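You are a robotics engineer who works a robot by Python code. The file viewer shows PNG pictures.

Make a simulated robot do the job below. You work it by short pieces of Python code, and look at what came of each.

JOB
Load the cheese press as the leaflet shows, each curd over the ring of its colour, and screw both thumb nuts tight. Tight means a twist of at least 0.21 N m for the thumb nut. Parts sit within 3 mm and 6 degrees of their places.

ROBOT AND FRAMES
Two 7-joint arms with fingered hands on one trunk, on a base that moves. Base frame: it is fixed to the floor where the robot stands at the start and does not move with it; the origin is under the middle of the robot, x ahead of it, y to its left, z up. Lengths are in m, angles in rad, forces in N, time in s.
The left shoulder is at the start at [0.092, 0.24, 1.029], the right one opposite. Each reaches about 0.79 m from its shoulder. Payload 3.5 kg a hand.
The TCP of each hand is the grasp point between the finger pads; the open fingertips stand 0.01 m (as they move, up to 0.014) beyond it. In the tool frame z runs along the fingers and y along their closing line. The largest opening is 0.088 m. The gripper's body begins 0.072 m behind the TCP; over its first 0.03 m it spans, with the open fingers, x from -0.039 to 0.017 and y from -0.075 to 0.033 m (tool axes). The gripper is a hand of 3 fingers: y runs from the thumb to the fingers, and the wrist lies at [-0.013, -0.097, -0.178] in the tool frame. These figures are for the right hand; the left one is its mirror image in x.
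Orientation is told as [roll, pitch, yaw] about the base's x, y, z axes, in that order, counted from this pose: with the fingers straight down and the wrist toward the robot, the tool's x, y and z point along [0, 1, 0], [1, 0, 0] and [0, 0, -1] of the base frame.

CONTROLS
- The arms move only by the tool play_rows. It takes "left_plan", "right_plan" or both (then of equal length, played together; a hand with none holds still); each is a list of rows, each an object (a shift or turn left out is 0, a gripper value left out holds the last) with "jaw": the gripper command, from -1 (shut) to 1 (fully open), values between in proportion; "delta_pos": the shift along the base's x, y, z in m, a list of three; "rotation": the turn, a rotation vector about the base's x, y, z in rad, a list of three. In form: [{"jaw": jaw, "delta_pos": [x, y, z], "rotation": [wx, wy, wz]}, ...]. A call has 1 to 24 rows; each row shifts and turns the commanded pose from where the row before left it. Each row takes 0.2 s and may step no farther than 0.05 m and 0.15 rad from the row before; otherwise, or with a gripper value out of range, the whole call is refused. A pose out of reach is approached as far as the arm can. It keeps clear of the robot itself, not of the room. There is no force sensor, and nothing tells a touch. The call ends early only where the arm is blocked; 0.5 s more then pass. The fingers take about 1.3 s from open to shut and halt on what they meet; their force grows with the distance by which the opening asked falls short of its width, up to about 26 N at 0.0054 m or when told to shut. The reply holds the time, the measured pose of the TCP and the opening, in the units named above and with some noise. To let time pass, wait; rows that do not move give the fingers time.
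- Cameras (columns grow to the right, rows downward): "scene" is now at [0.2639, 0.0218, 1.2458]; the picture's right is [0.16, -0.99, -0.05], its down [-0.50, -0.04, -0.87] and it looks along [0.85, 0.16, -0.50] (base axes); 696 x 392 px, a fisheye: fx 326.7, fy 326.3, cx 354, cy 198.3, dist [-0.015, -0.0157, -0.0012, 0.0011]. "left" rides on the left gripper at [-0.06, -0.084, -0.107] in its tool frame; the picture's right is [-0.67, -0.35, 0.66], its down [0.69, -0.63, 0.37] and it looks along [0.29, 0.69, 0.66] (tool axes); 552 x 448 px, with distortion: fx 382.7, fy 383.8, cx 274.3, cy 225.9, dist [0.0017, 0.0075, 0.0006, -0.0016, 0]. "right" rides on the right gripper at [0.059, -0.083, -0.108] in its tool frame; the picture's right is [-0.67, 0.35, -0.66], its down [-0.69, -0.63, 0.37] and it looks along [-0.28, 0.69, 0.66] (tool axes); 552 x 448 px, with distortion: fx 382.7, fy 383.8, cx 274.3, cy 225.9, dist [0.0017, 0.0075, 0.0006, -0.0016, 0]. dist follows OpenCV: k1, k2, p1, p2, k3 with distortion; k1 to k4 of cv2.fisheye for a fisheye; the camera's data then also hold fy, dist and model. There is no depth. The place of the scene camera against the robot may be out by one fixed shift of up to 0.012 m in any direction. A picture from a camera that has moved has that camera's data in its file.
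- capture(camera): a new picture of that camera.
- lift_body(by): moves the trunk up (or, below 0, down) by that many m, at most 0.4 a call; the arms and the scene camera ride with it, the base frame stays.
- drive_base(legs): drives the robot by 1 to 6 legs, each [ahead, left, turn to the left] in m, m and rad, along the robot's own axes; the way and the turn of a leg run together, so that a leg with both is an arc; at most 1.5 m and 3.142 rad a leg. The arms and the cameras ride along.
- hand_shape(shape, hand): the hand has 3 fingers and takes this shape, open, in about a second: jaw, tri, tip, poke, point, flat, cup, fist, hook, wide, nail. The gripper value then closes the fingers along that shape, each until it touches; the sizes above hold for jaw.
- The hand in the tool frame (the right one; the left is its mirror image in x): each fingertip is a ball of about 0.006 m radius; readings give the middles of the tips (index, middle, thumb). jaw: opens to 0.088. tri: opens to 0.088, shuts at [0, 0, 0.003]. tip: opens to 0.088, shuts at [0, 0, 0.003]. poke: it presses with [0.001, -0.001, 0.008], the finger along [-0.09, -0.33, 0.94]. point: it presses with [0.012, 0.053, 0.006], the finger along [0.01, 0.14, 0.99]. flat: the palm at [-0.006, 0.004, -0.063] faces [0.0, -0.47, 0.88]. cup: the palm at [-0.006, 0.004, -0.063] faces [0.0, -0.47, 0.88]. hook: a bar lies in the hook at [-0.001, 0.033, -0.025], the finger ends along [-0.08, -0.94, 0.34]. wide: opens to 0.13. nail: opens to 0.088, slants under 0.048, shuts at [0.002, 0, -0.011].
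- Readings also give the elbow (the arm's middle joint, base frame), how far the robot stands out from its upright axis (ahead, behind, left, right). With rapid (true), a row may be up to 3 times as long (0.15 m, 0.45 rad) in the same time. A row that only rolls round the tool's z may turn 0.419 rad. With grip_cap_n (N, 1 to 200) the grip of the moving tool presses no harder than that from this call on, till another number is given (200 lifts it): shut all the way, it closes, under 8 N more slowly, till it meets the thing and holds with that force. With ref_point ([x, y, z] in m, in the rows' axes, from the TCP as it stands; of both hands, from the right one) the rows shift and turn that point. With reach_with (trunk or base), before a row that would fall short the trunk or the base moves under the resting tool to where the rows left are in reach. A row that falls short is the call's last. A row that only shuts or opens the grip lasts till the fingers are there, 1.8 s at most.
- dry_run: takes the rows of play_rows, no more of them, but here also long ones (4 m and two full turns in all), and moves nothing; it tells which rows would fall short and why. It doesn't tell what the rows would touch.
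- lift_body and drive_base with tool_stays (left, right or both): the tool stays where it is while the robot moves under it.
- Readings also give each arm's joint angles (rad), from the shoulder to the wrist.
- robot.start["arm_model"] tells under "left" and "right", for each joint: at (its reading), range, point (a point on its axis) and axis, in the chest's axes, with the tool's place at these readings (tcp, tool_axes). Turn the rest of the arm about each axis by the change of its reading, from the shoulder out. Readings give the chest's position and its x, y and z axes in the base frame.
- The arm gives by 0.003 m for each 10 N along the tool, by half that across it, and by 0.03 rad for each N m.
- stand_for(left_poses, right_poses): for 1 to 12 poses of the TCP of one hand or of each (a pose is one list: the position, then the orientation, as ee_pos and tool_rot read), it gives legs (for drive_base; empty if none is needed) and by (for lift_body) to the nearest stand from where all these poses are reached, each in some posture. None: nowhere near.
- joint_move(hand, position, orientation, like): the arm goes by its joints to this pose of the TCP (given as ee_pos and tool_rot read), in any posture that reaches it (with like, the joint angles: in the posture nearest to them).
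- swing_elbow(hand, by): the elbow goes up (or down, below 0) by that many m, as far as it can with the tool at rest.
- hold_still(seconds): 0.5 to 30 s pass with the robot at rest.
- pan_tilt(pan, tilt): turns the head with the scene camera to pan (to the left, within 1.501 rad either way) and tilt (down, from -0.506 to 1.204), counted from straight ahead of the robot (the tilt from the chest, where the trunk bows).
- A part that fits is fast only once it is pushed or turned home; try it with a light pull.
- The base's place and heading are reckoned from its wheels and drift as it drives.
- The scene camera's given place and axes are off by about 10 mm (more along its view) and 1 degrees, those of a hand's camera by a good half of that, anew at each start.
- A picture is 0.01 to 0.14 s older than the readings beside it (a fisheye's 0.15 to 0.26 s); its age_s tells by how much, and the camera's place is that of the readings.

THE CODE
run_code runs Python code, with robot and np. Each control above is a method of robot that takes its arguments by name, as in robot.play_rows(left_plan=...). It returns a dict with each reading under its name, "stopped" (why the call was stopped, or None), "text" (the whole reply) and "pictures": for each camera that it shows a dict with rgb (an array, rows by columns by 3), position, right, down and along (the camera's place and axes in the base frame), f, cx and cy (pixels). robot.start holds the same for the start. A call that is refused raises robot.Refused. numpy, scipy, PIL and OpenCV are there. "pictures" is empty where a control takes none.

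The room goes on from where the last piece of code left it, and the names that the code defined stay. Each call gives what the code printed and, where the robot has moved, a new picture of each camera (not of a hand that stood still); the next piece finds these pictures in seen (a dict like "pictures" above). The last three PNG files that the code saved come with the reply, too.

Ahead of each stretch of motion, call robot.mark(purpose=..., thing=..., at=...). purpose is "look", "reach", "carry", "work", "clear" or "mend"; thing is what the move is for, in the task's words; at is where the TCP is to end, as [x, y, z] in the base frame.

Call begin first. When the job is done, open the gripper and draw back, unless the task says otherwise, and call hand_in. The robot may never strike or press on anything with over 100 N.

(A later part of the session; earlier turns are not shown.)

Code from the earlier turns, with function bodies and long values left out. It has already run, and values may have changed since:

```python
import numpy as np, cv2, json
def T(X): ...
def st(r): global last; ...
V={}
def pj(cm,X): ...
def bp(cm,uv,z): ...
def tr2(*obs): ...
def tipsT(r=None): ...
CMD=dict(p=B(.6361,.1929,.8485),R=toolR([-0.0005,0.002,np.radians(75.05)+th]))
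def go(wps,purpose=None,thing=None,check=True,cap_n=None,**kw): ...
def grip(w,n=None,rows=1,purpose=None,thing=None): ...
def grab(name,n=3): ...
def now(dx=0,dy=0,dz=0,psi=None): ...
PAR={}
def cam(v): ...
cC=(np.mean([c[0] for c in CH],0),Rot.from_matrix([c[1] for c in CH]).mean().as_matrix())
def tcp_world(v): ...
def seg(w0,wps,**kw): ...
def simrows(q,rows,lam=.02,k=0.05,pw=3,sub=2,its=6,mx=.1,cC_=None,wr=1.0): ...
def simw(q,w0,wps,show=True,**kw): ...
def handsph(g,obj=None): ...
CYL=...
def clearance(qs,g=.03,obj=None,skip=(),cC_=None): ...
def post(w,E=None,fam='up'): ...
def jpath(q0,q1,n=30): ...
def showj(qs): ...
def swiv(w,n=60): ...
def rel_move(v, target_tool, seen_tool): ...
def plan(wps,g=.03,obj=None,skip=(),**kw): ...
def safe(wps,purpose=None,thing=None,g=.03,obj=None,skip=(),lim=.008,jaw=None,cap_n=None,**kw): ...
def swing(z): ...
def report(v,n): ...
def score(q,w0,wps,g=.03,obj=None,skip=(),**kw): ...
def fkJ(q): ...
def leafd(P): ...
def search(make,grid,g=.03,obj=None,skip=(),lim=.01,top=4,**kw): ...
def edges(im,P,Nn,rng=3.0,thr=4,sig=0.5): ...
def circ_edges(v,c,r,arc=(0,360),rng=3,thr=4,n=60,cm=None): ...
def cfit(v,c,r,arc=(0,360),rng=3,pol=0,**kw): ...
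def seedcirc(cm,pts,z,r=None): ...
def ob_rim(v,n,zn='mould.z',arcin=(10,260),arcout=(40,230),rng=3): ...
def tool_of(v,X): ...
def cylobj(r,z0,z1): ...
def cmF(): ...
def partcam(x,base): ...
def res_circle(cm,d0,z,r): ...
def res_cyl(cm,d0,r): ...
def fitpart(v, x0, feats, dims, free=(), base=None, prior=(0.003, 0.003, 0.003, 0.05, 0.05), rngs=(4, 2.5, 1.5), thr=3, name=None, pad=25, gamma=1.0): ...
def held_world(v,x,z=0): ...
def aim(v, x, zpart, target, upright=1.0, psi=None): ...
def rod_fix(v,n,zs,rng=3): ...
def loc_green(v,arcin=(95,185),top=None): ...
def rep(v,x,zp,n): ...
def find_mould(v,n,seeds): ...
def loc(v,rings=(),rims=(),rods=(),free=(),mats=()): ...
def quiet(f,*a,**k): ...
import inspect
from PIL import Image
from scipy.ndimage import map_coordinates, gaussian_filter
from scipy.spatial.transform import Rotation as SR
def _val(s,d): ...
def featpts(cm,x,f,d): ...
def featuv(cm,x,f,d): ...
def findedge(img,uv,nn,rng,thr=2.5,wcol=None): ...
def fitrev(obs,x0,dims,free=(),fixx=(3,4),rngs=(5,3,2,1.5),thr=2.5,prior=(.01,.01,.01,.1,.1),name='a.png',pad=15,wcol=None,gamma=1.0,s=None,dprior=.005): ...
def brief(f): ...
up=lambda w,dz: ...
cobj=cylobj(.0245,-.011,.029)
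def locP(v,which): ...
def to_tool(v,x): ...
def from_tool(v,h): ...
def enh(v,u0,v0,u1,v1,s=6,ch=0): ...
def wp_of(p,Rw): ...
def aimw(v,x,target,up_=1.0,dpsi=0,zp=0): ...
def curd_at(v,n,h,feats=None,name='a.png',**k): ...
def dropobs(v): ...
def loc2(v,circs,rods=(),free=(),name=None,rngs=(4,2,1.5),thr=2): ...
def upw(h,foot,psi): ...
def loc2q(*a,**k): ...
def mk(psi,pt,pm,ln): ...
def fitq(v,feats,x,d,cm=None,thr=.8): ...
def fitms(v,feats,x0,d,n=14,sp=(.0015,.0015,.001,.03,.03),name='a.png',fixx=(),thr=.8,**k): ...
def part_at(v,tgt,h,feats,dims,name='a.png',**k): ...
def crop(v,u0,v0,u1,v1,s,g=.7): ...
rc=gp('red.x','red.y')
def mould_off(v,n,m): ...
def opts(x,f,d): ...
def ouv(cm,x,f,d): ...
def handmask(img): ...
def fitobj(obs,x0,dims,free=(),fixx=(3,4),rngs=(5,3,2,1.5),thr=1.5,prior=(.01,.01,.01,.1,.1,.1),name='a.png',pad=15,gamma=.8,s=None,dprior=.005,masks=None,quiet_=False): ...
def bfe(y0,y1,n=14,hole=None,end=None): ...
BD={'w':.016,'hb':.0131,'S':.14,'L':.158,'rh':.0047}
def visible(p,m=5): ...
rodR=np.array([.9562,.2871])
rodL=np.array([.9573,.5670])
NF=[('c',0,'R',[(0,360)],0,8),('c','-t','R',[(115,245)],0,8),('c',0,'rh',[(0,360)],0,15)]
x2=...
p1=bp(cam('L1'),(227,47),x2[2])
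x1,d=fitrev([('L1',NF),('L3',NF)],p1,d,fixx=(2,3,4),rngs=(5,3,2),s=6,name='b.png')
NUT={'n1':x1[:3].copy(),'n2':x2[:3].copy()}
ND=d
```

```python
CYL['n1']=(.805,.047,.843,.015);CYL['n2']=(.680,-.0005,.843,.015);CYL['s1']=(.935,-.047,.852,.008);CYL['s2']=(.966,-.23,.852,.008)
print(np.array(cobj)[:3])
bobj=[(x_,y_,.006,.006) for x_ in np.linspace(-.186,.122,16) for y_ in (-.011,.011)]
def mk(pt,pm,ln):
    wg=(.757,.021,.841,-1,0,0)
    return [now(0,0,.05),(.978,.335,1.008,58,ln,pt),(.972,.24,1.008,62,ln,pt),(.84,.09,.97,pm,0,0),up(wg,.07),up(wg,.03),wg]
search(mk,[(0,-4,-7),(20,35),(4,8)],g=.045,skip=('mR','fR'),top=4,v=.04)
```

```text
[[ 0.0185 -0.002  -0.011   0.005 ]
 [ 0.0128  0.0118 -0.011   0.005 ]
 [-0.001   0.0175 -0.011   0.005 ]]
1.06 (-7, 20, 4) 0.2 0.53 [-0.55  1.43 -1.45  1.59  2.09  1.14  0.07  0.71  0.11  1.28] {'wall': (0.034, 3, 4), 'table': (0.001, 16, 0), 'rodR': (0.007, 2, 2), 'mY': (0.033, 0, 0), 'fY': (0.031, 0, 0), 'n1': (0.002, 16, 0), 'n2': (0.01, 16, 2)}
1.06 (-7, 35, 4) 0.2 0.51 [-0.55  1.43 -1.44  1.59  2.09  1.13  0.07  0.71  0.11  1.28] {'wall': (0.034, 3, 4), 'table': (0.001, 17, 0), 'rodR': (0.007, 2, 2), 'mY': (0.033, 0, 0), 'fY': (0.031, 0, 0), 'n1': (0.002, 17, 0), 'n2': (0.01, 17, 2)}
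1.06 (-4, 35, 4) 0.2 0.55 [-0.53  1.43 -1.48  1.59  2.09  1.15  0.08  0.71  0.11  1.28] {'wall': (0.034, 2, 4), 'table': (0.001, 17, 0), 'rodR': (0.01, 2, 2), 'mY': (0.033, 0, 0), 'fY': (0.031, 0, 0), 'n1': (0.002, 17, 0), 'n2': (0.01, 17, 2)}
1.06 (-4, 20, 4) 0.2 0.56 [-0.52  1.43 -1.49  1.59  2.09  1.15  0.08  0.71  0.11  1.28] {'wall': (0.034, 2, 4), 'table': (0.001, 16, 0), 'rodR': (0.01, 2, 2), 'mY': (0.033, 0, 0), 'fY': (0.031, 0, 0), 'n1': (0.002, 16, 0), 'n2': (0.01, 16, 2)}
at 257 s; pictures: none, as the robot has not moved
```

```python
def mk(pt,pm,ln):
    wg=(.757,.021,.841,-1,0,0)
    return [now(0,0,.06),(.978,.355,1.01,58,ln,pt),(.972,.24,1.01,62,ln,pt),(.84,.09,.97,pm,0,0),up(wg,.07),up(wg,.035)]
search(mk,[(0,-4),(25,),(4,8)],g=.045,skip=('mR','fR'),top=4,v=.04)
qb=np.array([-0.53,1.43,-1.48,1.59,2.09,1.15,0.08]); wb=(.757,.021,.841,-1,0,0)
res=[]
for pm in (0,10,20,30):
  for pt in (-8,-4,0,4,8):
    for ln in (-4,0,4):
      wps=[up(wb,.06),(.90,.08,1.0,pm*.7,0,0),(.965,.2,1.03,pm,ln,pt),(.965,.35,1.03,pm*.7,ln,pt),(.957,.459,1.02,0,0,0),(.957,.459,.99,0,0,0),(.957,.459,.935,0,0,0)]
      dq,mg,cl,o=score(qb,wb,wps,g=.032,obj=bobj,skip=('rodL','fG','fY','fR','n1','n2'),v=.035)
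      res.append((dq,pm,pt,ln,mg,np.round(o[-1,:10],2),{k:v for k,v in cl.items() if k in('leaf','wall')},o[:,10].min()))
res.sort(key=lambda a:a[0])
for a in res[:10]: print(a)
```

```text
0.22 (-4, 25, 8) 0.17 0.55 [-0.57  1.53 -1.48  1.71  2.05  1.19  0.09  0.72  0.12  1.31] {'wall': (0.033, 3, 4), 'table': (0.036, 16, 0), 'rodR': (0.017, 2, 2), 'mY': (0.033, 0, 0), 'fY': (0.031, 0, 0), 'n1': (0.023, 16, 0), 'n2': (0.027, 16, 2)}
0.22 (0, 25, 8) 0.21 0.59 [-0.52  1.53 -1.55  1.71  2.05  1.21  0.1   0.72  0.12  1.31] {'wall': (0.033, 3, 4), 'table': (0.036, 16, 0), 'rodR': (0.018, 2, 2), 'mY': (0.033, 0, 0), 'fY': (0.031, 0, 0), 'n1': (0.023, 16, 0), 'n2': (0.027, 16, 2)}
0.24 (-4, 25, 4) 0.24 0.56 [-0.56  1.53 -1.5   1.71  2.05  1.19  0.09  0.72  0.12  1.31] {'leaf': (0.044, 1, 16), 'wall': (0.033, 3, 4), 'table': (0.036, 16, 0), 'rodR': (0.017, 2, 2), 'mY': (0.032, 0, 0), 'fY': (0.031, 0, 0), 'n1': (0.023, 16, 0), 'n2': (0.027, 16, 2)}
0.48 (0, 25, 4) 0.48 0.6 [-0.5   1.53 -1.57  1.71  2.05  1.21  0.1   0.72  0.12  1.31] {'leaf': (0.044, 1, 16), 'wall': (0.032, 3, 4), 'table': (0.036, 16, 0), 'rodR': (0.018, 2, 2), 'mY': (0.032, 0, 0), 'fY': (0.031, 0, 0), 'n1': (0.023, 16, 0), 'n2': (0.027, 16, 2)}
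(np.float64(0.2505189842422406), 20, 8, 4, np.float64(0.4604045294261838), array([ 0.08,  1.42, -0.63,  1.42,  0.99, -1.1 ,  2.01,  0.75,  0.23,  1.27]), {'wall': (0.01, 11, 19)}, np.float64(0.0890238789962065))
(np.float64(0.2722819577347916), 0, 4, 4, np.float64(0.04999999999999982), array([-1.1 ,  2.52, -0.14,  1.45,  2.81,  0.25,  0.83,  0.71,  0.36,  1.46]), {'wall': (0.011, 20, 3)}, np.float64(0.1624529031732544))
(np.float64(0.2853318703938714), 0, 0, 0, np.float64(0.04999999999999982), array([-1.1 ,  2.52, -0.14,  1.45,  2.81,  0.25,  0.82,  0.71,  0.36,  1.46]), {'wall': (0.011, 20, 3)}, np.float64(0.1506418634226746))
(np.float64(0.28703192664272814), 10, 8, 0, np.float64(0.4613149350000727), array([ 0.1 ,  1.43, -0.66,  1.42,  0.99, -1.09,  2.02,  0.75,  0.23,  1.27]), {'wall': (0.031, 14, 7)}, np.float64(0.08942616238350069))
(np.float64(0.2873940740411344), 0, 4, 0, np.float64(0.04999999999999982), array([-1.1 ,  2.52, -0.14,  1.45,  2.81,  0.25,  0.82,  0.71,  0.36,  1.46]), {'wall': (0.011, 20, 3)}, np.float64(0.16211299823284886))
(np.float64(0.2928137441891314), 0, 0, -4, np.float64(0.04999999999999982), array([-1.1 ,  2.52, -0.14,  1.45,  2.81,  0.25,  0.82,  0.71,  0.36,  1.46]), {'wall': (0.012, 21, 3)}, np.float64(0.14788907109218916))
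(np.float64(0.2940318953025107), 0, 8, 4, np.float64(0.04999999999999982), array([-1.1 ,  2.52, -0.14,  1.45,  2.81,  0.25,  0.83,  0.71,  0.36,  1.46]), {'wall': (0.011, 20, 3)}, np.float64(0.1751109526440212))
(np.float64(0.29445505375284553), 20, 8, -4, np.float64(0.050000000000000044), array([-1.1 ,  2.49,  0.16,  1.5 ,  0.88, -0.43,  2.8 ,  0.71,  0.36,  1.46]), {'wall': (0.013, 11, 19)}, np.float64(0.16710761666515703))
(np.float64(0.2993148346479507), 10, 4, 4, np.float64(0.04999999999999982), array([-1.1 ,  2.52, -0.14,  1.45,  2.81,  0.25,  0.82,  0.71,  0.36,  1.46]), {'wall': (0.012, 21, 3)}, np.float64(0.16295738516872968))
(np.float64(0.3110918885605656), 20, 8, 0, np.float64(0.050000000000000044), array([-1.1 ,  2.48,  0.17,  1.5 ,  0.88, -0.43,  2.8 ,  0.71,  0.36,  1.46]), {'wall': (0.011, 11, 19)}, np.float64(0.16836896809141874))
at 257 s; pictures: none, as the robot has not moved
```

```python
import time
t0=time.time()
def barpath(a):
    x1,z1,p1,l1,t1,x2,z2,p2,l2,t2=a
    return [up(wb,.06),(.87,.07,.99,p1*.6,0,t1*.4),(x1,.2,z1,p1,l1,t1),(x2,.34,z2,p2,l2,t2),(.957,.459,1.02,0,0,0)]
lo=np.array([.92,1.03,0,-3,-4,.93,1.03,0,-3,-4]);hi=np.array([.98,1.10,30,5,14,.98,1.10,25,5,14])
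def evalb(a,q=qb,**k):
    dq,mg,cl,o=score(q,wb,barpath(a),g=.032,obj=bobj,skip=('fG','fY','fR','n1','n2'),v=.035)
    c=dq+max(0,.3-mg)*3+sum(max(0,.025-v[0])*40 for n,v in cl.items() if n!='table')+max(0,.08-o[:,10].min())*20
    return c,dq,mg,cl,o
rg_=np.random.default_rng(0); res=[]
while time.time()-t0<40:
    a=lo+(hi-lo)*rg_.random(10); res.append((evalb(a)[0],a))
res.sort(key=lambda r:r[0]); print(len(res),[round(r[0],2) for r in res[:30]])
for c,a in res[:6]:
    c,dq,mg,cl,o=evalb(a); print(np.round(a,3),round(dq,2),round(mg,2),np.round(o[-1,:10],2),{k:v[0] for k,v in cl.items()})
```

```text
358 [np.float64(0.29), np.float64(0.29), np.float64(0.38), np.float64(0.39), np.float64(0.4), np.float64(0.41), np.float64(0.45), np.float64(0.45), np.float64(0.47), np.float64(0.47), np.float64(0.49), np.float64(0.5), np.float64(0.5), np.float64(0.52), np.float64(0.55), np.float64(0.55), np.float64(0.55), np.float64(0.57), np.float64(0.57), np.float64(0.6), np.float64(0.61), np.float64(0.65), np.float64(0.66), np.float64(0.67), np.float64(0.68), np.float64(0.69), np.float64(0.69), np.float64(0.7), np.float64(0.7), np.float64(0.71)]
[ 0.942  1.07  15.835 -0.157  7.474  0.964  1.069  9.682  1.991  6.654] 0.28 0.3 [-0.04  1.62 -0.45  1.59  1.19 -1.19  2.    0.76  0.21  1.33] {'wall': 0.035, 'table': 0.017, 'rodR': 0.031, 'rodL': 0.032}
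[ 0.933  1.063 12.291  0.953 12.808  0.962  1.037  3.075 -2.749  6.901] 0.29 0.31 [-0.03  1.62 -0.46  1.59  1.19 -1.19  2.    0.76  0.21  1.33] {'wall': 0.037, 'table': 0.017, 'rodR': 0.031, 'rodL': 0.032}
[ 0.921  1.037 17.018 -0.686  1.17   0.968  1.099 13.3   -2.979  6.825] 0.38 0.31 [ 0.19  1.71 -0.78  1.61  1.2  -1.09  2.05  0.76  0.22  1.36] {'wall': 0.031, 'table': 0.018, 'rodR': 0.031, 'rodL': 0.032}
[ 0.972  1.047  4.237  2.36   8.863  0.938  1.058 22.756  1.491  6.41 ] 0.39 0.38 [ 0.27  1.72 -0.88  1.61  1.2  -1.07  2.07  0.76  0.23  1.36] {'wall': 0.027, 'table': 0.018, 'rodR': 0.031, 'rodL': 0.032}
[ 0.954  1.058  2.807 -1.462 13.699  0.978  1.03   1.945  2.431 -0.076] 0.4 0.35 [ 0.01  1.65 -0.53  1.59  1.2  -1.16  2.02  0.76  0.21  1.34] {'wall': 0.027, 'table': 0.017, 'rodR': 0.031, 'rodL': 0.032}
[ 0.96   1.076  2.543  1.655  9.247  0.97   1.071  3.264 -2.33   1.815] 0.39 0.29 [ 0.26  1.72 -0.87  1.61  1.2  -1.07  2.06  0.76  0.23  1.36] {'wall': 0.032, 'table': 0.018, 'rodR': 0.031, 'rodL': 0.032}
at 257 s; pictures: none, as the robot has not moved
```

```python
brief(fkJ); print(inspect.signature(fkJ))
out=fkJ(qb,cC) if len(inspect.signature(fkJ).parameters)>1 else fkJ(qb); print([np.shape(a) for a in out])
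def FKJ(q): return fkJ(q,cC) if len(inspect.signature(fkJ).parameters)>1 else fkJ(q)
def nullstep(q,s):
    q=np.array(q,float); p0,R0_,_,J=FKJ(q)
    for i in range(6):
        J=FKJ(q)[3]; n=np.linalg.svd(J)[2][-1]; n*=np.sign(n[0]-n[2]); q=q+n*s/6
        for k in range(2):
            p,Rm,_,J=FKJ(q); q=q+np.linalg.pinv(J)@np.r_[p0-p,SR.from_matrix(R0_@Rm.T).as_rotvec()]
    return q
QS=[nullstep(qb,s) for s in (-.3,-.15,.15,.3)]; print(np.round(QS,2))
t0=time.time(); rob=[]
for c,a in res[:40]:
    cs=[evalb(a,q)[0] for q in QS]; rob.append((np.mean(np.minimum(cs,2))+c*.25,np.round(cs,2),c,a))
    if time.time()-t0>40: break
rob.sort(key=lambda r:r[0])
for r_ in rob[:6]: print(round(r_[0],2),r_[1],round(r_[2],2),np.round(r_[3],3))
```

```text
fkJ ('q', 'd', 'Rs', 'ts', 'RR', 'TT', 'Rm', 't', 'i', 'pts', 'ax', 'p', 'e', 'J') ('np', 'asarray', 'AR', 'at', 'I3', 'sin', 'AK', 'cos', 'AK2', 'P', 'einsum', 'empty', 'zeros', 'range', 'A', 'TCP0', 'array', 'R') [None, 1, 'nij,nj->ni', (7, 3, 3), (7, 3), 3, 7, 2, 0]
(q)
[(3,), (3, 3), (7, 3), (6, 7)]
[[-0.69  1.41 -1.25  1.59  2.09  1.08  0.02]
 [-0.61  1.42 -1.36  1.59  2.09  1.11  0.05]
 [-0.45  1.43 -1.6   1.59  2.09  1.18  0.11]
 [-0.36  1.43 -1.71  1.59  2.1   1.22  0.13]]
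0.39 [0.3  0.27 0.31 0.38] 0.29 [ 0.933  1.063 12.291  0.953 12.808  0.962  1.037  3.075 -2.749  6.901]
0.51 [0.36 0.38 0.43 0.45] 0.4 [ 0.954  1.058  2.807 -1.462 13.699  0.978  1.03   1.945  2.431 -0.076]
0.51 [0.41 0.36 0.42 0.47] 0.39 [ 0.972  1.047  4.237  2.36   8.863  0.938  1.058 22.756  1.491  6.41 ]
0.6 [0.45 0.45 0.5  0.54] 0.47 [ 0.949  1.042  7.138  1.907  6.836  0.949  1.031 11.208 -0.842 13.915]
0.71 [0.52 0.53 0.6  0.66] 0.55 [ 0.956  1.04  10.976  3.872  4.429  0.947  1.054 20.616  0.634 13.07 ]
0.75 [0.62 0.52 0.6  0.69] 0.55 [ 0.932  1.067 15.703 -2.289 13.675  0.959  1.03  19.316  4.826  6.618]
at 257 s; pictures: none, as the robot has not moved
```

```python
ABAR=rob[0][3].copy()
wps=mk(-3,25,8)
r=safe(wps,'reach','bar',g=.046,skip=('mR','fR'),jaw=.045,v=.04)
grab('Q1')
xb=np.array([.7555,-.011,.8295,0,0,-.018])
BFh=bfe(.06,.155,14,1,1)
xq,d=fitobj([('Q1',BFh)],xb,BD,fixx=(2,3,4),rngs=(8,5,3,2,1.5),name='a.png')
```

```text
plan n 17 end q [-0.56  1.53 -1.49  1.71  2.05  1.19  0.09] E [0.72 0.12 1.31] maxdq 0.17 mg 0.56 err 0.000 {'wall': (0.033, 3, 4), 'table': (0.036, 16, 0), 'rodR': (0.017, 2, 2), 'mY': (0.033, 0, 0), 'fY': (0.031, 0, 0), 'n1': (0.023, 16, 0), 'n2': (0.026, 16, 2)}
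t 261.5 stop None TCP [0.7595 0.0191 0.8764] rp [-0.003 -0.001] psi -1.1 gap 0.0438 q [-0.6, 1.532, -1.433, 1.7, 2.059, 1.166, 0.082] E [0.715 0.117 1.316] clr 0.259
   cmd [0.757 0.021 0.876] err mm/mrad [ 2.5 -1.9  0.4 -3.  -0.9 -1.5]
fit [ 0.7561 -0.011   0.8295  0.      0.     -0.017 ] {} sd mm [ 0.21 10.    1.26]
    [(13, 14, -0.24, 0.24), (8, 14, 0.6, 0.6), (8, 14, -0.01, 0.13), (0, 24, 0, 0), (0, 8, 0, 0)]
at 262 s; pictures: scene, right, a.png
```

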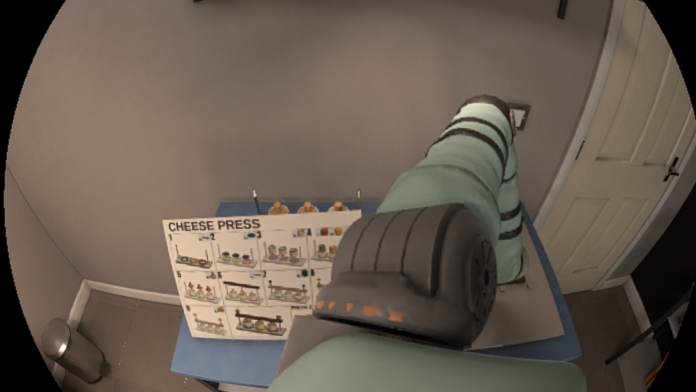

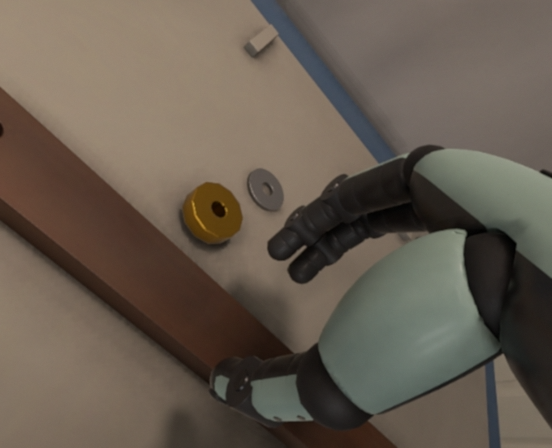

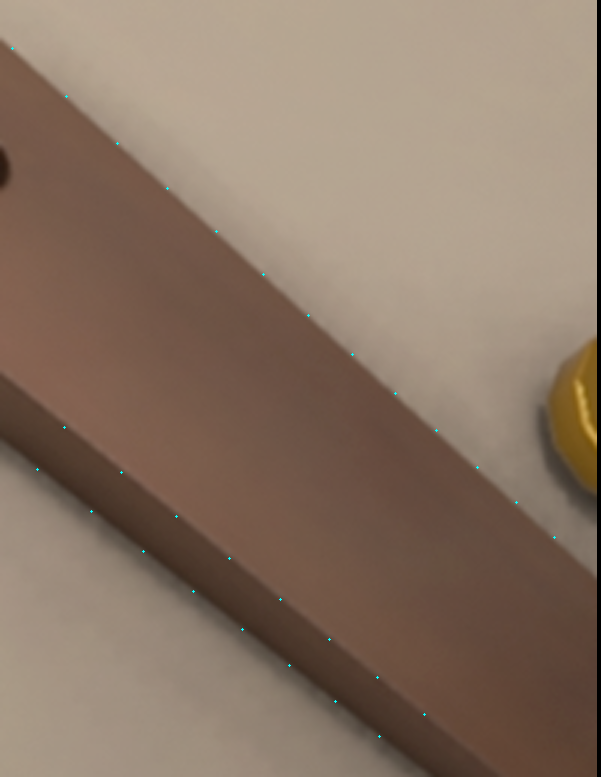

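```python
cm=cam('Q1'); print(tcp_world('Q1')[0]-T(CMD['p']))
print('hole edge seen at',bp(cm,(2.5,130.5),.8426))
hole=opts(xq,('o',(0,'S','hb'),'rh',[(0,360)],30),BD)[0]
print(np.round(pj(cm,hole)[:,0].max(),1))
for dy in (0,.003,.006,.009):
    u=pj((cm[0],cm[1]+[-.001,dy,-.035]),hole); print(dy,np.round(u.min(0)),np.round(u.max(0)))
x1,d=fitrev([('Q1',NF)],NUT['n1'],ND,fixx=(2,3,4),rngs=(6,4,3,2),name='b.png')
tp=tipsT(); print(tp)
```

```text
[ 0.0005 -0.0014 -0.0001]
hole edge seen at [0.7617 0.1252 0.8426]
0.9
0 [-11.  43.] [29. 73.]
0.003 [-1. 52.] [38. 82.]
0.006 [ 9. 61.] [47. 90.]
0.009 [19. 70.] [56. 99.]
fit [0.8052 0.0473 0.8418 0.     0.    ] {} sd mm [0.04 0.04]
    [(41, 45, -0.07, 0.26), (16, 16, -0.19, 0.27), (24, 24, -0.28, 0.28)]
[[0.7869 0.0238 0.8738]
 [0.7877 0.0091 0.873 ]
 [0.7308 0.02   0.8733]]
at 262 s; pictures: b.png
```

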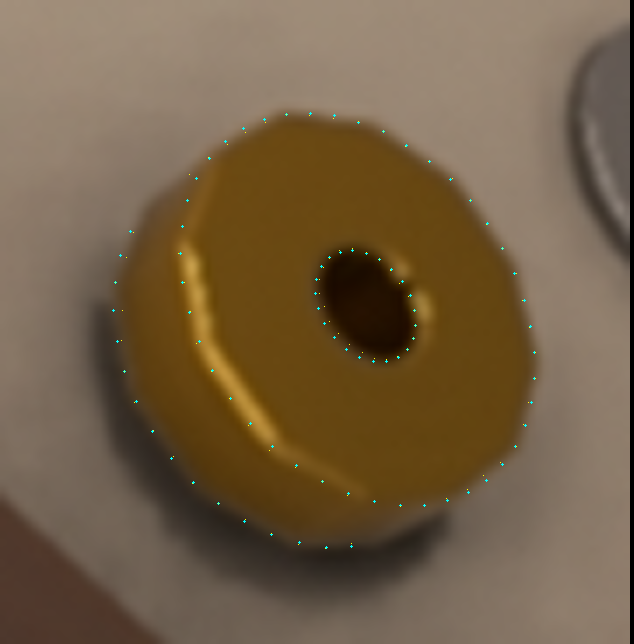

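```python
r=go([now(.0008,.004,-.015),now(.0008,.004,-.0352)],'reach','bar',v=.015)
grab('Q2')
BFh=[('l',('w',.062,'hb'),('w',.15,'hb'),16),('l',('-w',.055,'hb'),('-w',.135,'hb'),16),('l',('-w',.055,0),('-w',.125,0),16),('o',(0,'S','hb'),'rh',[(0,360)],12)]
x,d=fitobj([('Q2',BFh)],xq,BD,fixx=(3,4),rngs=(8,5,3,2,1.5),name='a.png')
def bar_tool(v,x):
    p,Rw=tcp_world(v); Rb=SR.from_rotvec([x[3],x[4],0]).as_matrix()@SR.from_rotvec([0,0,x[5]]).as_matrix()
    return Rw.T@(x[:3]-p),Rw.T@Rb
hb=bar_tool('Q2',x); print(hb[0],'\n',hb[1]); print(tipsT())
```

```text
t 262.8 stop None TCP [0.7575 0.0254 0.8408] rp [-0.003 -0.001] psi -1.1 gap 0.0438 q [-0.557, 1.433, -1.419, 1.595, 2.105, 1.119, 0.052] E [0.711 0.108 1.286] clr 0.250
   cmd [0.7578 0.025  0.8408] err mm/mrad [-0.3  0.4  0.  -3.  -0.9 -1.5]
fit [ 0.7565 -0.0112  0.829   0.      0.     -0.0196] {} sd mm [0.11 0.08 0.13 0.77]
    [(16, 16, -0.09, 0.09), (15, 16, 0.64, 0.64), (16, 16, -0.17, 0.17), (24, 30, 0.43, 0.43)]
[-0.0359  0.      0.0117] 
 [[-0.0008  1.     -0.0026]
 [ 1.      0.0008  0.0009]
 [ 0.0009 -0.0026 -1.    ]]
[[0.7849 0.0301 0.8382]
 [0.7857 0.0155 0.8374]
 [0.7288 0.0263 0.8377]]
at 263 s; pictures: scene, right, a.png
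```

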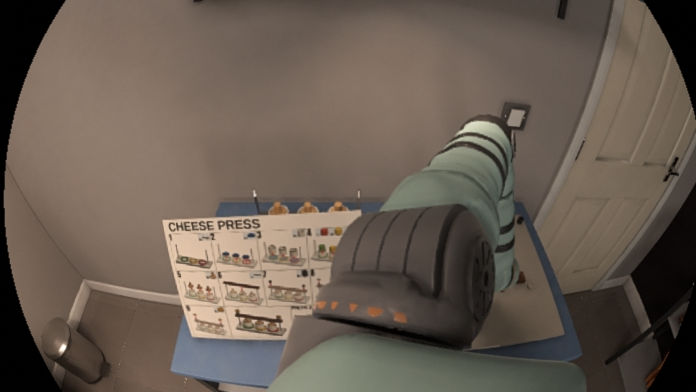

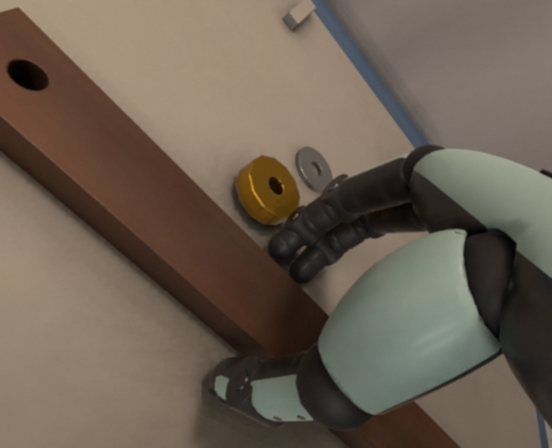

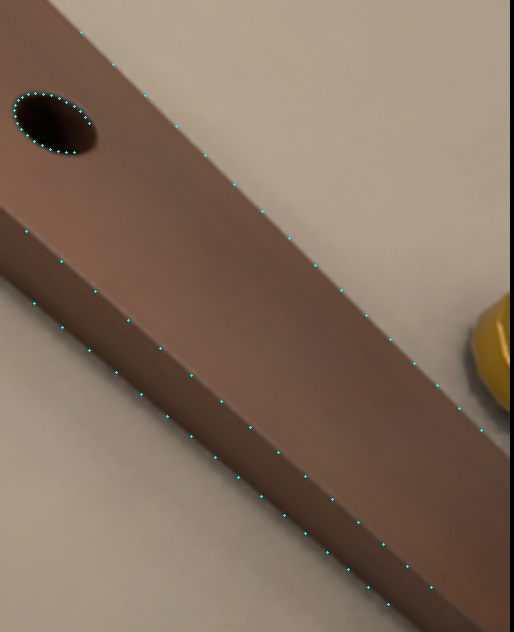

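```python
cm=cam('Q2')
for f in [('w','hb'),('-w','hb'),('-w',0)]:
    print(f,[(round(y_,2),np.round(np.ravel(pj(cm,opts(x,('l',(f[0],y_,f[1]),(f[0],y_+1,f[1]),2),BD)[0][0]))).astype(int).tolist()) for y_ in np.arange(.04,-.13,-.02)])
BFh=BFh[:4]+[('l',('w',.0,'hb'),('w',.035,'hb'),6),('l',('w',-.115,'hb'),('w',-.065,'hb'),8),('l',('-w+.012','L','hb'),('w-.002','L','hb'),4)]
x,d=fitobj([('Q2',BFh)],x,BD,free=('rh','hb'),fixx=(3,4),rngs=(4,3,2,1.5),name='a.png',s=3)
```

```text
('w', 'hb') [(np.float64(0.04), [279, 266]), (np.float64(0.02), [311, 298]), (np.float64(0.0), [341, 328]), (np.float64(-0.02), [369, 356]), (np.float64(-0.04), [395, 382]), (np.float64(-0.06), [419, 406]), (np.float64(-0.08), [442, 429]), (np.float64(-0.1), [463, 450]), (np.float64(-0.12), [483, 470])]
('-w', 'hb') [(np.float64(0.04), [247, 334]), (np.float64(0.02), [286, 369]), (np.float64(0.0), [322, 400]), (np.float64(-0.02), [355, 429]), (np.float64(-0.04), [385, 456]), (np.float64(-0.06), [413, 481]), (np.float64(-0.08), [439, 505]), (np.float64(-0.1), [464, 527]), (np.float64(-0.12), [487, 547])]
('-w', 0) [(np.float64(0.04), [224, 341]), (np.float64(0.02), [262, 373]), (np.float64(0.0), [297, 403]), (np.float64(-0.02), [329, 430]), (np.float64(-0.04), [358, 455]), (np.float64(-0.06), [386, 479]), (np.float64(-0.08), [412, 501]), (np.float64(-0.1), [436, 522]), (np.float64(-0.12), [458, 542])]
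fit [ 0.7571 -0.0112  0.8277  0.      0.     -0.0201] {'rh': 0.005, 'hb': 0.0137} sd mm [0.12 0.06 0.2  0.39 0.02 0.08]
    [(16, 16, -0.07, 0.07), (15, 16, -0.03, 0.08), (16, 16, -0.0, 0.05), (30, 30, -0.06, 0.15), (3, 6, -0.01, 0.04), (5, 8, 0.14, 0.14), (1, 4, 0.04, 0.04)]
at 263 s; pictures: a.png
```

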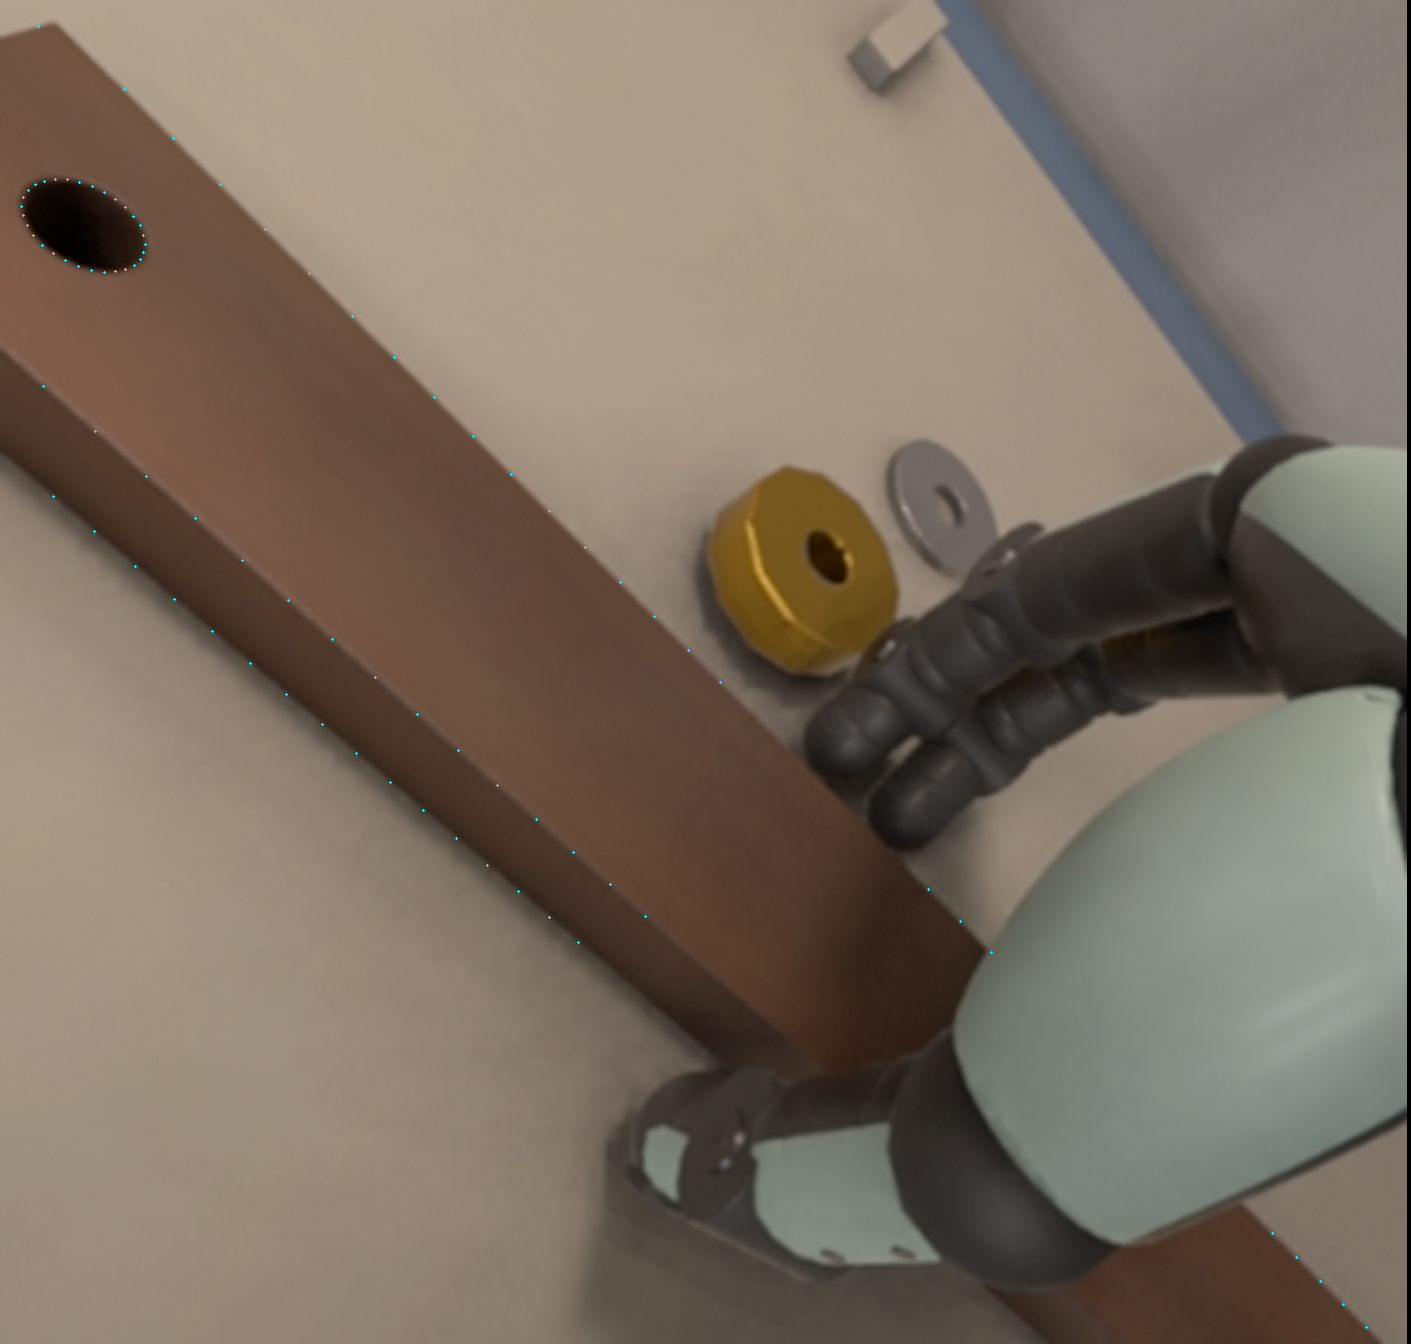

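```python
BFh=[('l',('w',.062,'hb'),('w',.15,'hb'),16),('l',('-w',.05,'hb'),('-w',.13,'hb'),16),('l',('-w',.055,0),('-w',.12,0),16),('o',(0,'S','hb'),'rh',[(0,360)],12),('l',('w',.012,'hb'),('w',.026,'hb'),4),('l',('w',-.088,'hb'),('w',-.06,'hb'),8),('l',('-w',-.045,0),('-w',-.03,0),4)]
x0=x.copy(); x0[2]=.8292
x,d=fitobj([('Q2',BFh[:6])],x0,dict(BD,rh=.005,hb=.0135),free=('rh','hb','w'),fixx=(2,3,4),rngs=(3,2,1.5),name=None)
BD2=d; xs=x.copy()
x,_=fitobj([('Q2',BFh[:6])],x,BD2,fixx=(),rngs=(2,1.5),name=None)
print(bar_tool('Q2',xs))
xn,_=fitrev([('Q2',[('c',0,'R',[(30,330)],0,8),NF[1],NF[2]])],[.8052,.0473,.8418],ND,fixx=(2,3,4),rngs=(4,3,2),name=None)
grip(0,200,purpose='reach',thing='bar')
grab('Q3')
r=go([now(0,0,.02)],'carry','bar',v=.006)
grab('Q4'); print(last['right_fingertips'])
x3,_=fitobj([('Q3',BFh[:6])],xs,BD2,fixx=(),rngs=(8,5,3,2,1.5),name=None)
x,_=fitobj([('Q4',BFh[:6])],x3+[0,0,.02,0,0,0],BD2,fixx=(),rngs=(12,8,5,3,2,1.5),name='a.png',s=2)
print(bar_tool('Q3',x3)); print(bar_tool('Q4',x))
```

```text
fit [ 0.7561 -0.0117  0.8292  0.      0.     -0.02  ] {'rh': 0.0049, 'hb': 0.0135, 'w': 0.0158} sd mm [0.05 0.04 0.33 0.02 0.06 0.03]
    [(16, 16, -0.08, 0.08), (16, 16, -0.03, 0.11), (16, 16, 0.01, 0.06), (30, 30, -0.05, 0.16), (4, 4, -0.05, 0.05), (8, 8, 0.11, 0.11)]
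fit [ 0.7559 -0.0117  0.8295 -0.0032  0.0007 -0.0226] {} sd mm [0.21 0.06 0.24 2.52 2.1  2.17]
    [(16, 16, -0.04, 0.04), (16, 16, -0.04, 0.05), (16, 16, 0.06, 0.09), (30, 30, -0.01, 0.15), (4, 4, -0.07, 0.07), (8, 8, 0.06, 0.06)]
(array([-0.0364, -0.0004,  0.0115]), array([[-0.0012,  1.    , -0.0026],
       [ 1.    ,  0.0012,  0.0009],
       [ 0.0009, -0.0026, -1.    ]]))
fit [0.8059 0.0465 0.8418 0.     0.    ] {} sd mm [0.05 0.04]
    [(32, 37, 0.02, 0.29), (15, 16, 0.0, 0.21), (24, 24, -0.33, 0.34)]
t 264.1 stop None TCP [0.7576 0.025  0.841 ] rp [-0.003 -0.001] psi -1.1 gap 0.025 q [-0.557, 1.433, -1.419, 1.595, 2.105, 1.119, 0.052] E [0.71  0.112 1.287] clr 0.248
   cmd [0.7578 0.025  0.8408] err mm/mrad [-0.2 -0.   0.2 -3.  -0.9 -1.5]
[[0.005, 0.0184, 0.0037], [-0.0093, 0.018, 0.0047], [0.0006, -0.0199, 0.0023]]
t 265.4 stop None TCP [0.7585 0.025  0.8607] rp [-0.003 -0.001] psi -1.2 gap 0.0219 q [-0.581, 1.492, -1.421, 1.665, 2.087, 1.145, 0.058] E [0.72  0.115 1.304] clr 0.252
   cmd [0.7578 0.025  0.8608] err mm/mrad [ 0.7 -0.  -0.1 -3.  -0.9 -3.5]
[[0.0054, 0.0191, 0.0035], [-0.0093, 0.018, 0.0047], [0.0012, -0.0186, 0.0032]]
fit [ 0.7545 -0.0112  0.8295 -0.004   0.0026 -0.0191] {} sd mm [0.22 0.07 0.25 2.56 2.06 2.19]
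    [(16, 16, -0.06, 0.06), (16, 16, -0.06, 0.07), (16, 16, 0.01, 0.07), (24, 30, 0.02, 0.1), (4, 4, -0.06, 0.14), (8, 8, 0.06, 0.07)]
fit [ 0.7548 -0.0198  0.8453  0.0661 -0.0017 -0.0335] {} sd mm [0.28 0.08 0.31 3.2  2.29 2.9 ]
    [(15, 16, -0.01, 0.03), (15, 16, 0.02, 0.11), (16, 16, 0.0, 0.11), (3, 30, 0.0, 0.26), (2, 4, -0.13, 0.13), (5, 8, 0.03, 0.03)]
(array([-0.0357, -0.0021,  0.0112]), array([[-0.0002,  1.    ,  0.0012],
       [ 1.    ,  0.0002,  0.0036],
       [ 0.0036,  0.0012, -1.    ]]))
(array([-0.0444, -0.0018,  0.0152]), array([[-0.0142,  0.9975, -0.0689],
       [ 0.9999,  0.0143,  0.0002],
       [ 0.0012, -0.0689, -0.9976]]))
at 265 s; pictures: scene, right, a.png
```

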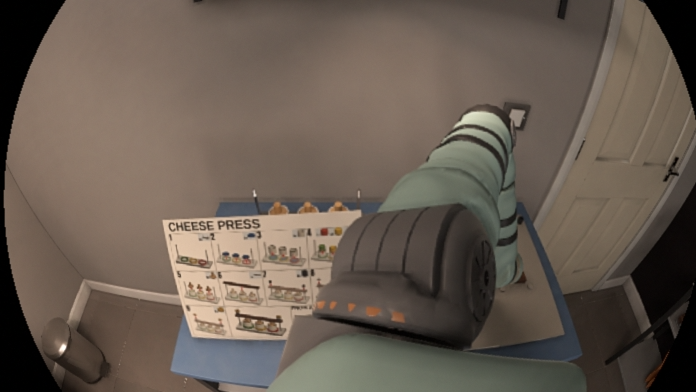

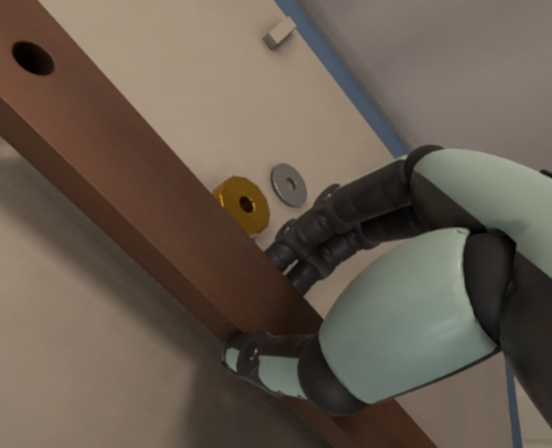

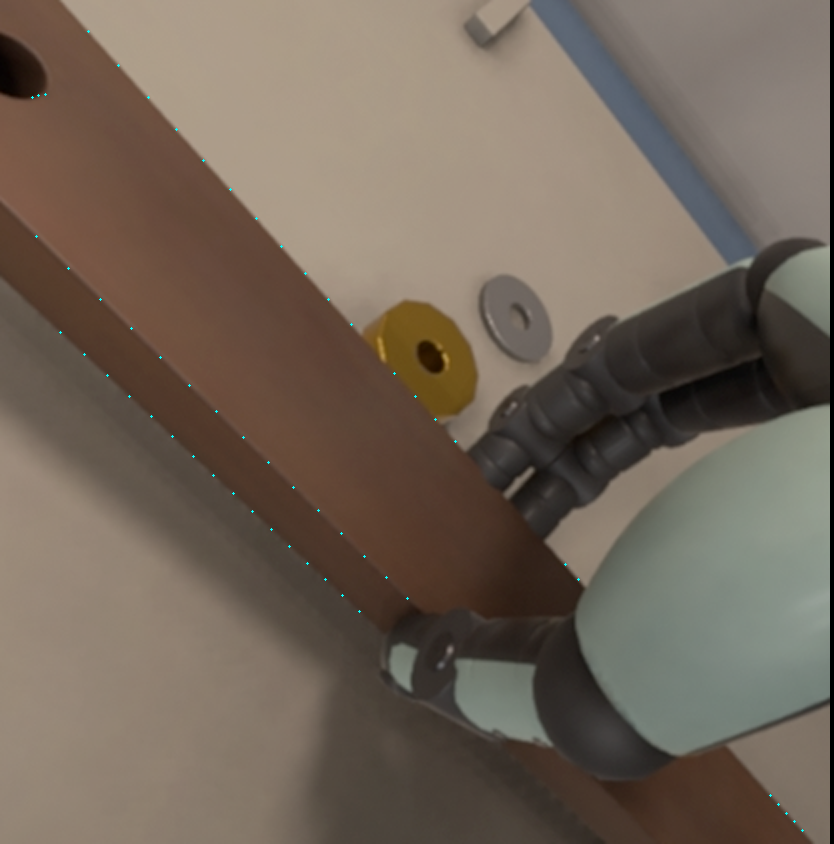

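```python
BFh=BFh[:6]
def hole_seed(v,x,d):
    im=V[v]['rgb'].astype(float).sum(-1)[:170,:110]; im=gaussian_filter(im,4); iy,ix=np.unravel_index(np.argmin(im+1e3*(np.arange(170)[:,None]>100)*0),im.shape)
    m=(im<im[iy,ix]+.45*(np.median(im)-im[iy,ix])); from scipy.ndimage import label,center_of_mass
    lb,_=label(m); c=center_of_mass(lb==lb[iy,ix]); return np.array([c[1],c[0]])
def fitbar(v,x0,name=None,seed=True):
    x,_=fitobj([(v,[BFh[i] for i in (0,1,2,4,5)])],x0,BD2,fixx=(),rngs=(10,6,3,2),name=None,quiet_=True)
    if seed:
        best=None
        for dy in np.arange(-.012,.0121,.002):
            xx=x.copy(); xx[1]+=dy; xx[2]+=dy*x[3]; xx[0]-=dy*x[5]
            img=gaussian_filter(V[v]['rgb'].astype(float),(.5,.5,0)); uv,nn=ouv(cam(v),xx,BFh[3],BD2); e,ok=findedge(img,uv,nn,4,5)
            if best is None or ok.sum()>best[0]: best=(ok.sum(),xx)
        x=best[1]
    x,_=fitobj([(v,BFh)],x,BD2,fixx=(),rngs=(5,3,2,1.5),name=name,s=2,quiet_=name is None)
    return x
x4=fitbar('Q4',x,'a.png'); print(bar_tool('Q4',x4))
grab('Q5'); x5=fitbar('Q5',x4); print(x5, V['Q5'].get('age_s'))
```

```text
fit [ 0.7551 -0.0101  0.846   0.0688  0.0035 -0.0311] {} sd mm [0.23 0.06 0.25 2.66 2.17 2.43]
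    [(16, 16, -0.08, 0.09), (16, 16, -0.07, 0.11), (16, 16, 0.05, 0.1), (30, 30, 0.07, 0.12), (4, 4, -0.1, 0.1), (8, 8, 0.08, 0.08)]
(array([-0.0347, -0.0017,  0.0145]), array([[-0.0117,  0.9974, -0.0715],
       [ 0.9999,  0.0121,  0.0054],
       [ 0.0062, -0.0715, -0.9974]]))
[ 0.755  -0.0101  0.846   0.0685  0.0031 -0.0315] 0.048
at 265 s; pictures: a.png
```

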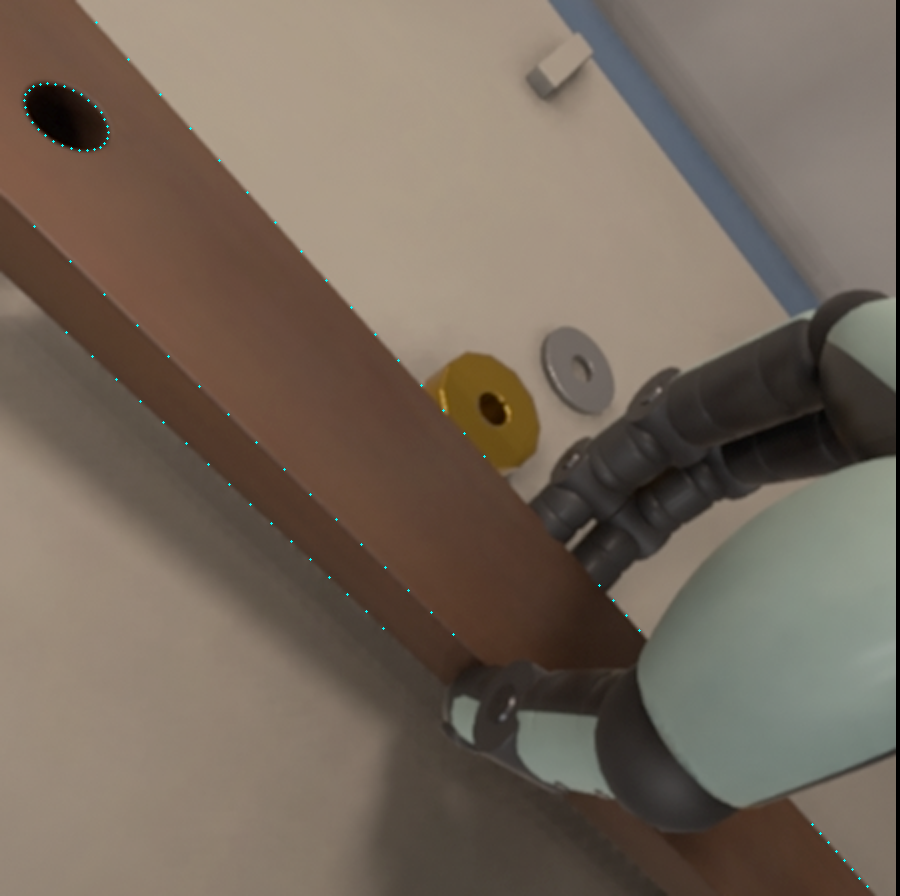

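```python
w=now(.01,0,.045); w=(w[0],w[1],w[2],w[3],4.,0)
r=go([w],'carry','bar',v=.012,w=.03)
grab('Q6'); print(last['right_fingertips'])
def bar_world(v,hb_):
    p,Rw=tcp_world(v); Rb=Rw@hb_[1]; ez=Rb[:,2]; c=np.cross([0,0,1.],ez); rv_=c/np.linalg.norm(c)*np.arcsin(np.linalg.norm(c))
    Rz_=SR.from_rotvec(rv_).as_matrix().T@Rb
    return np.r_[p+Rw@hb_[0],rv_[:2],np.arctan2(Rz_[1,0],Rz_[0,0])]
hb=bar_tool('Q4',x4)
x=fitbar('Q6',bar_world('Q6',hb),'a.png'); hb=bar_tool('Q6',x); print(hb)
```

```text
t 267.0 stop None TCP [0.7681 0.0246 0.9077] rp [-0.073 -0.002] psi -1.2 gap 0.0219 q [-0.6, 1.653, -1.431, 1.82, 2.145, 1.143, 0.014] E [0.729 0.134 1.348] clr 0.254
   cmd [0.7678 0.025  0.9058] err mm/mrad [ 0.3 -0.4  1.9 -3.2 -1.9 -3.5]
[[0.0054, 0.0191, 0.0035], [-0.0093, 0.018, 0.0047], [0.0012, -0.0186, 0.0032]]
fit [ 0.7651 -0.0113  0.8939  0.005   0.0019 -0.0321] {} sd mm [0.21 0.06 0.24 2.51 2.06 2.26]
    [(16, 16, -0.07, 0.09), (16, 16, -0.04, 0.08), (16, 16, 0.05, 0.06), (30, 30, 0.07, 0.16), (4, 4, -0.16, 0.16), (8, 8, 0.08, 0.08)]
(array([-0.0346, -0.0016,  0.0149]), array([[-0.0122,  0.9969, -0.0777],
       [ 0.9999,  0.0126,  0.0035],
       [ 0.0045, -0.0776, -0.997 ]]))
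at 267 s; pictures: scene, right, a.png
```

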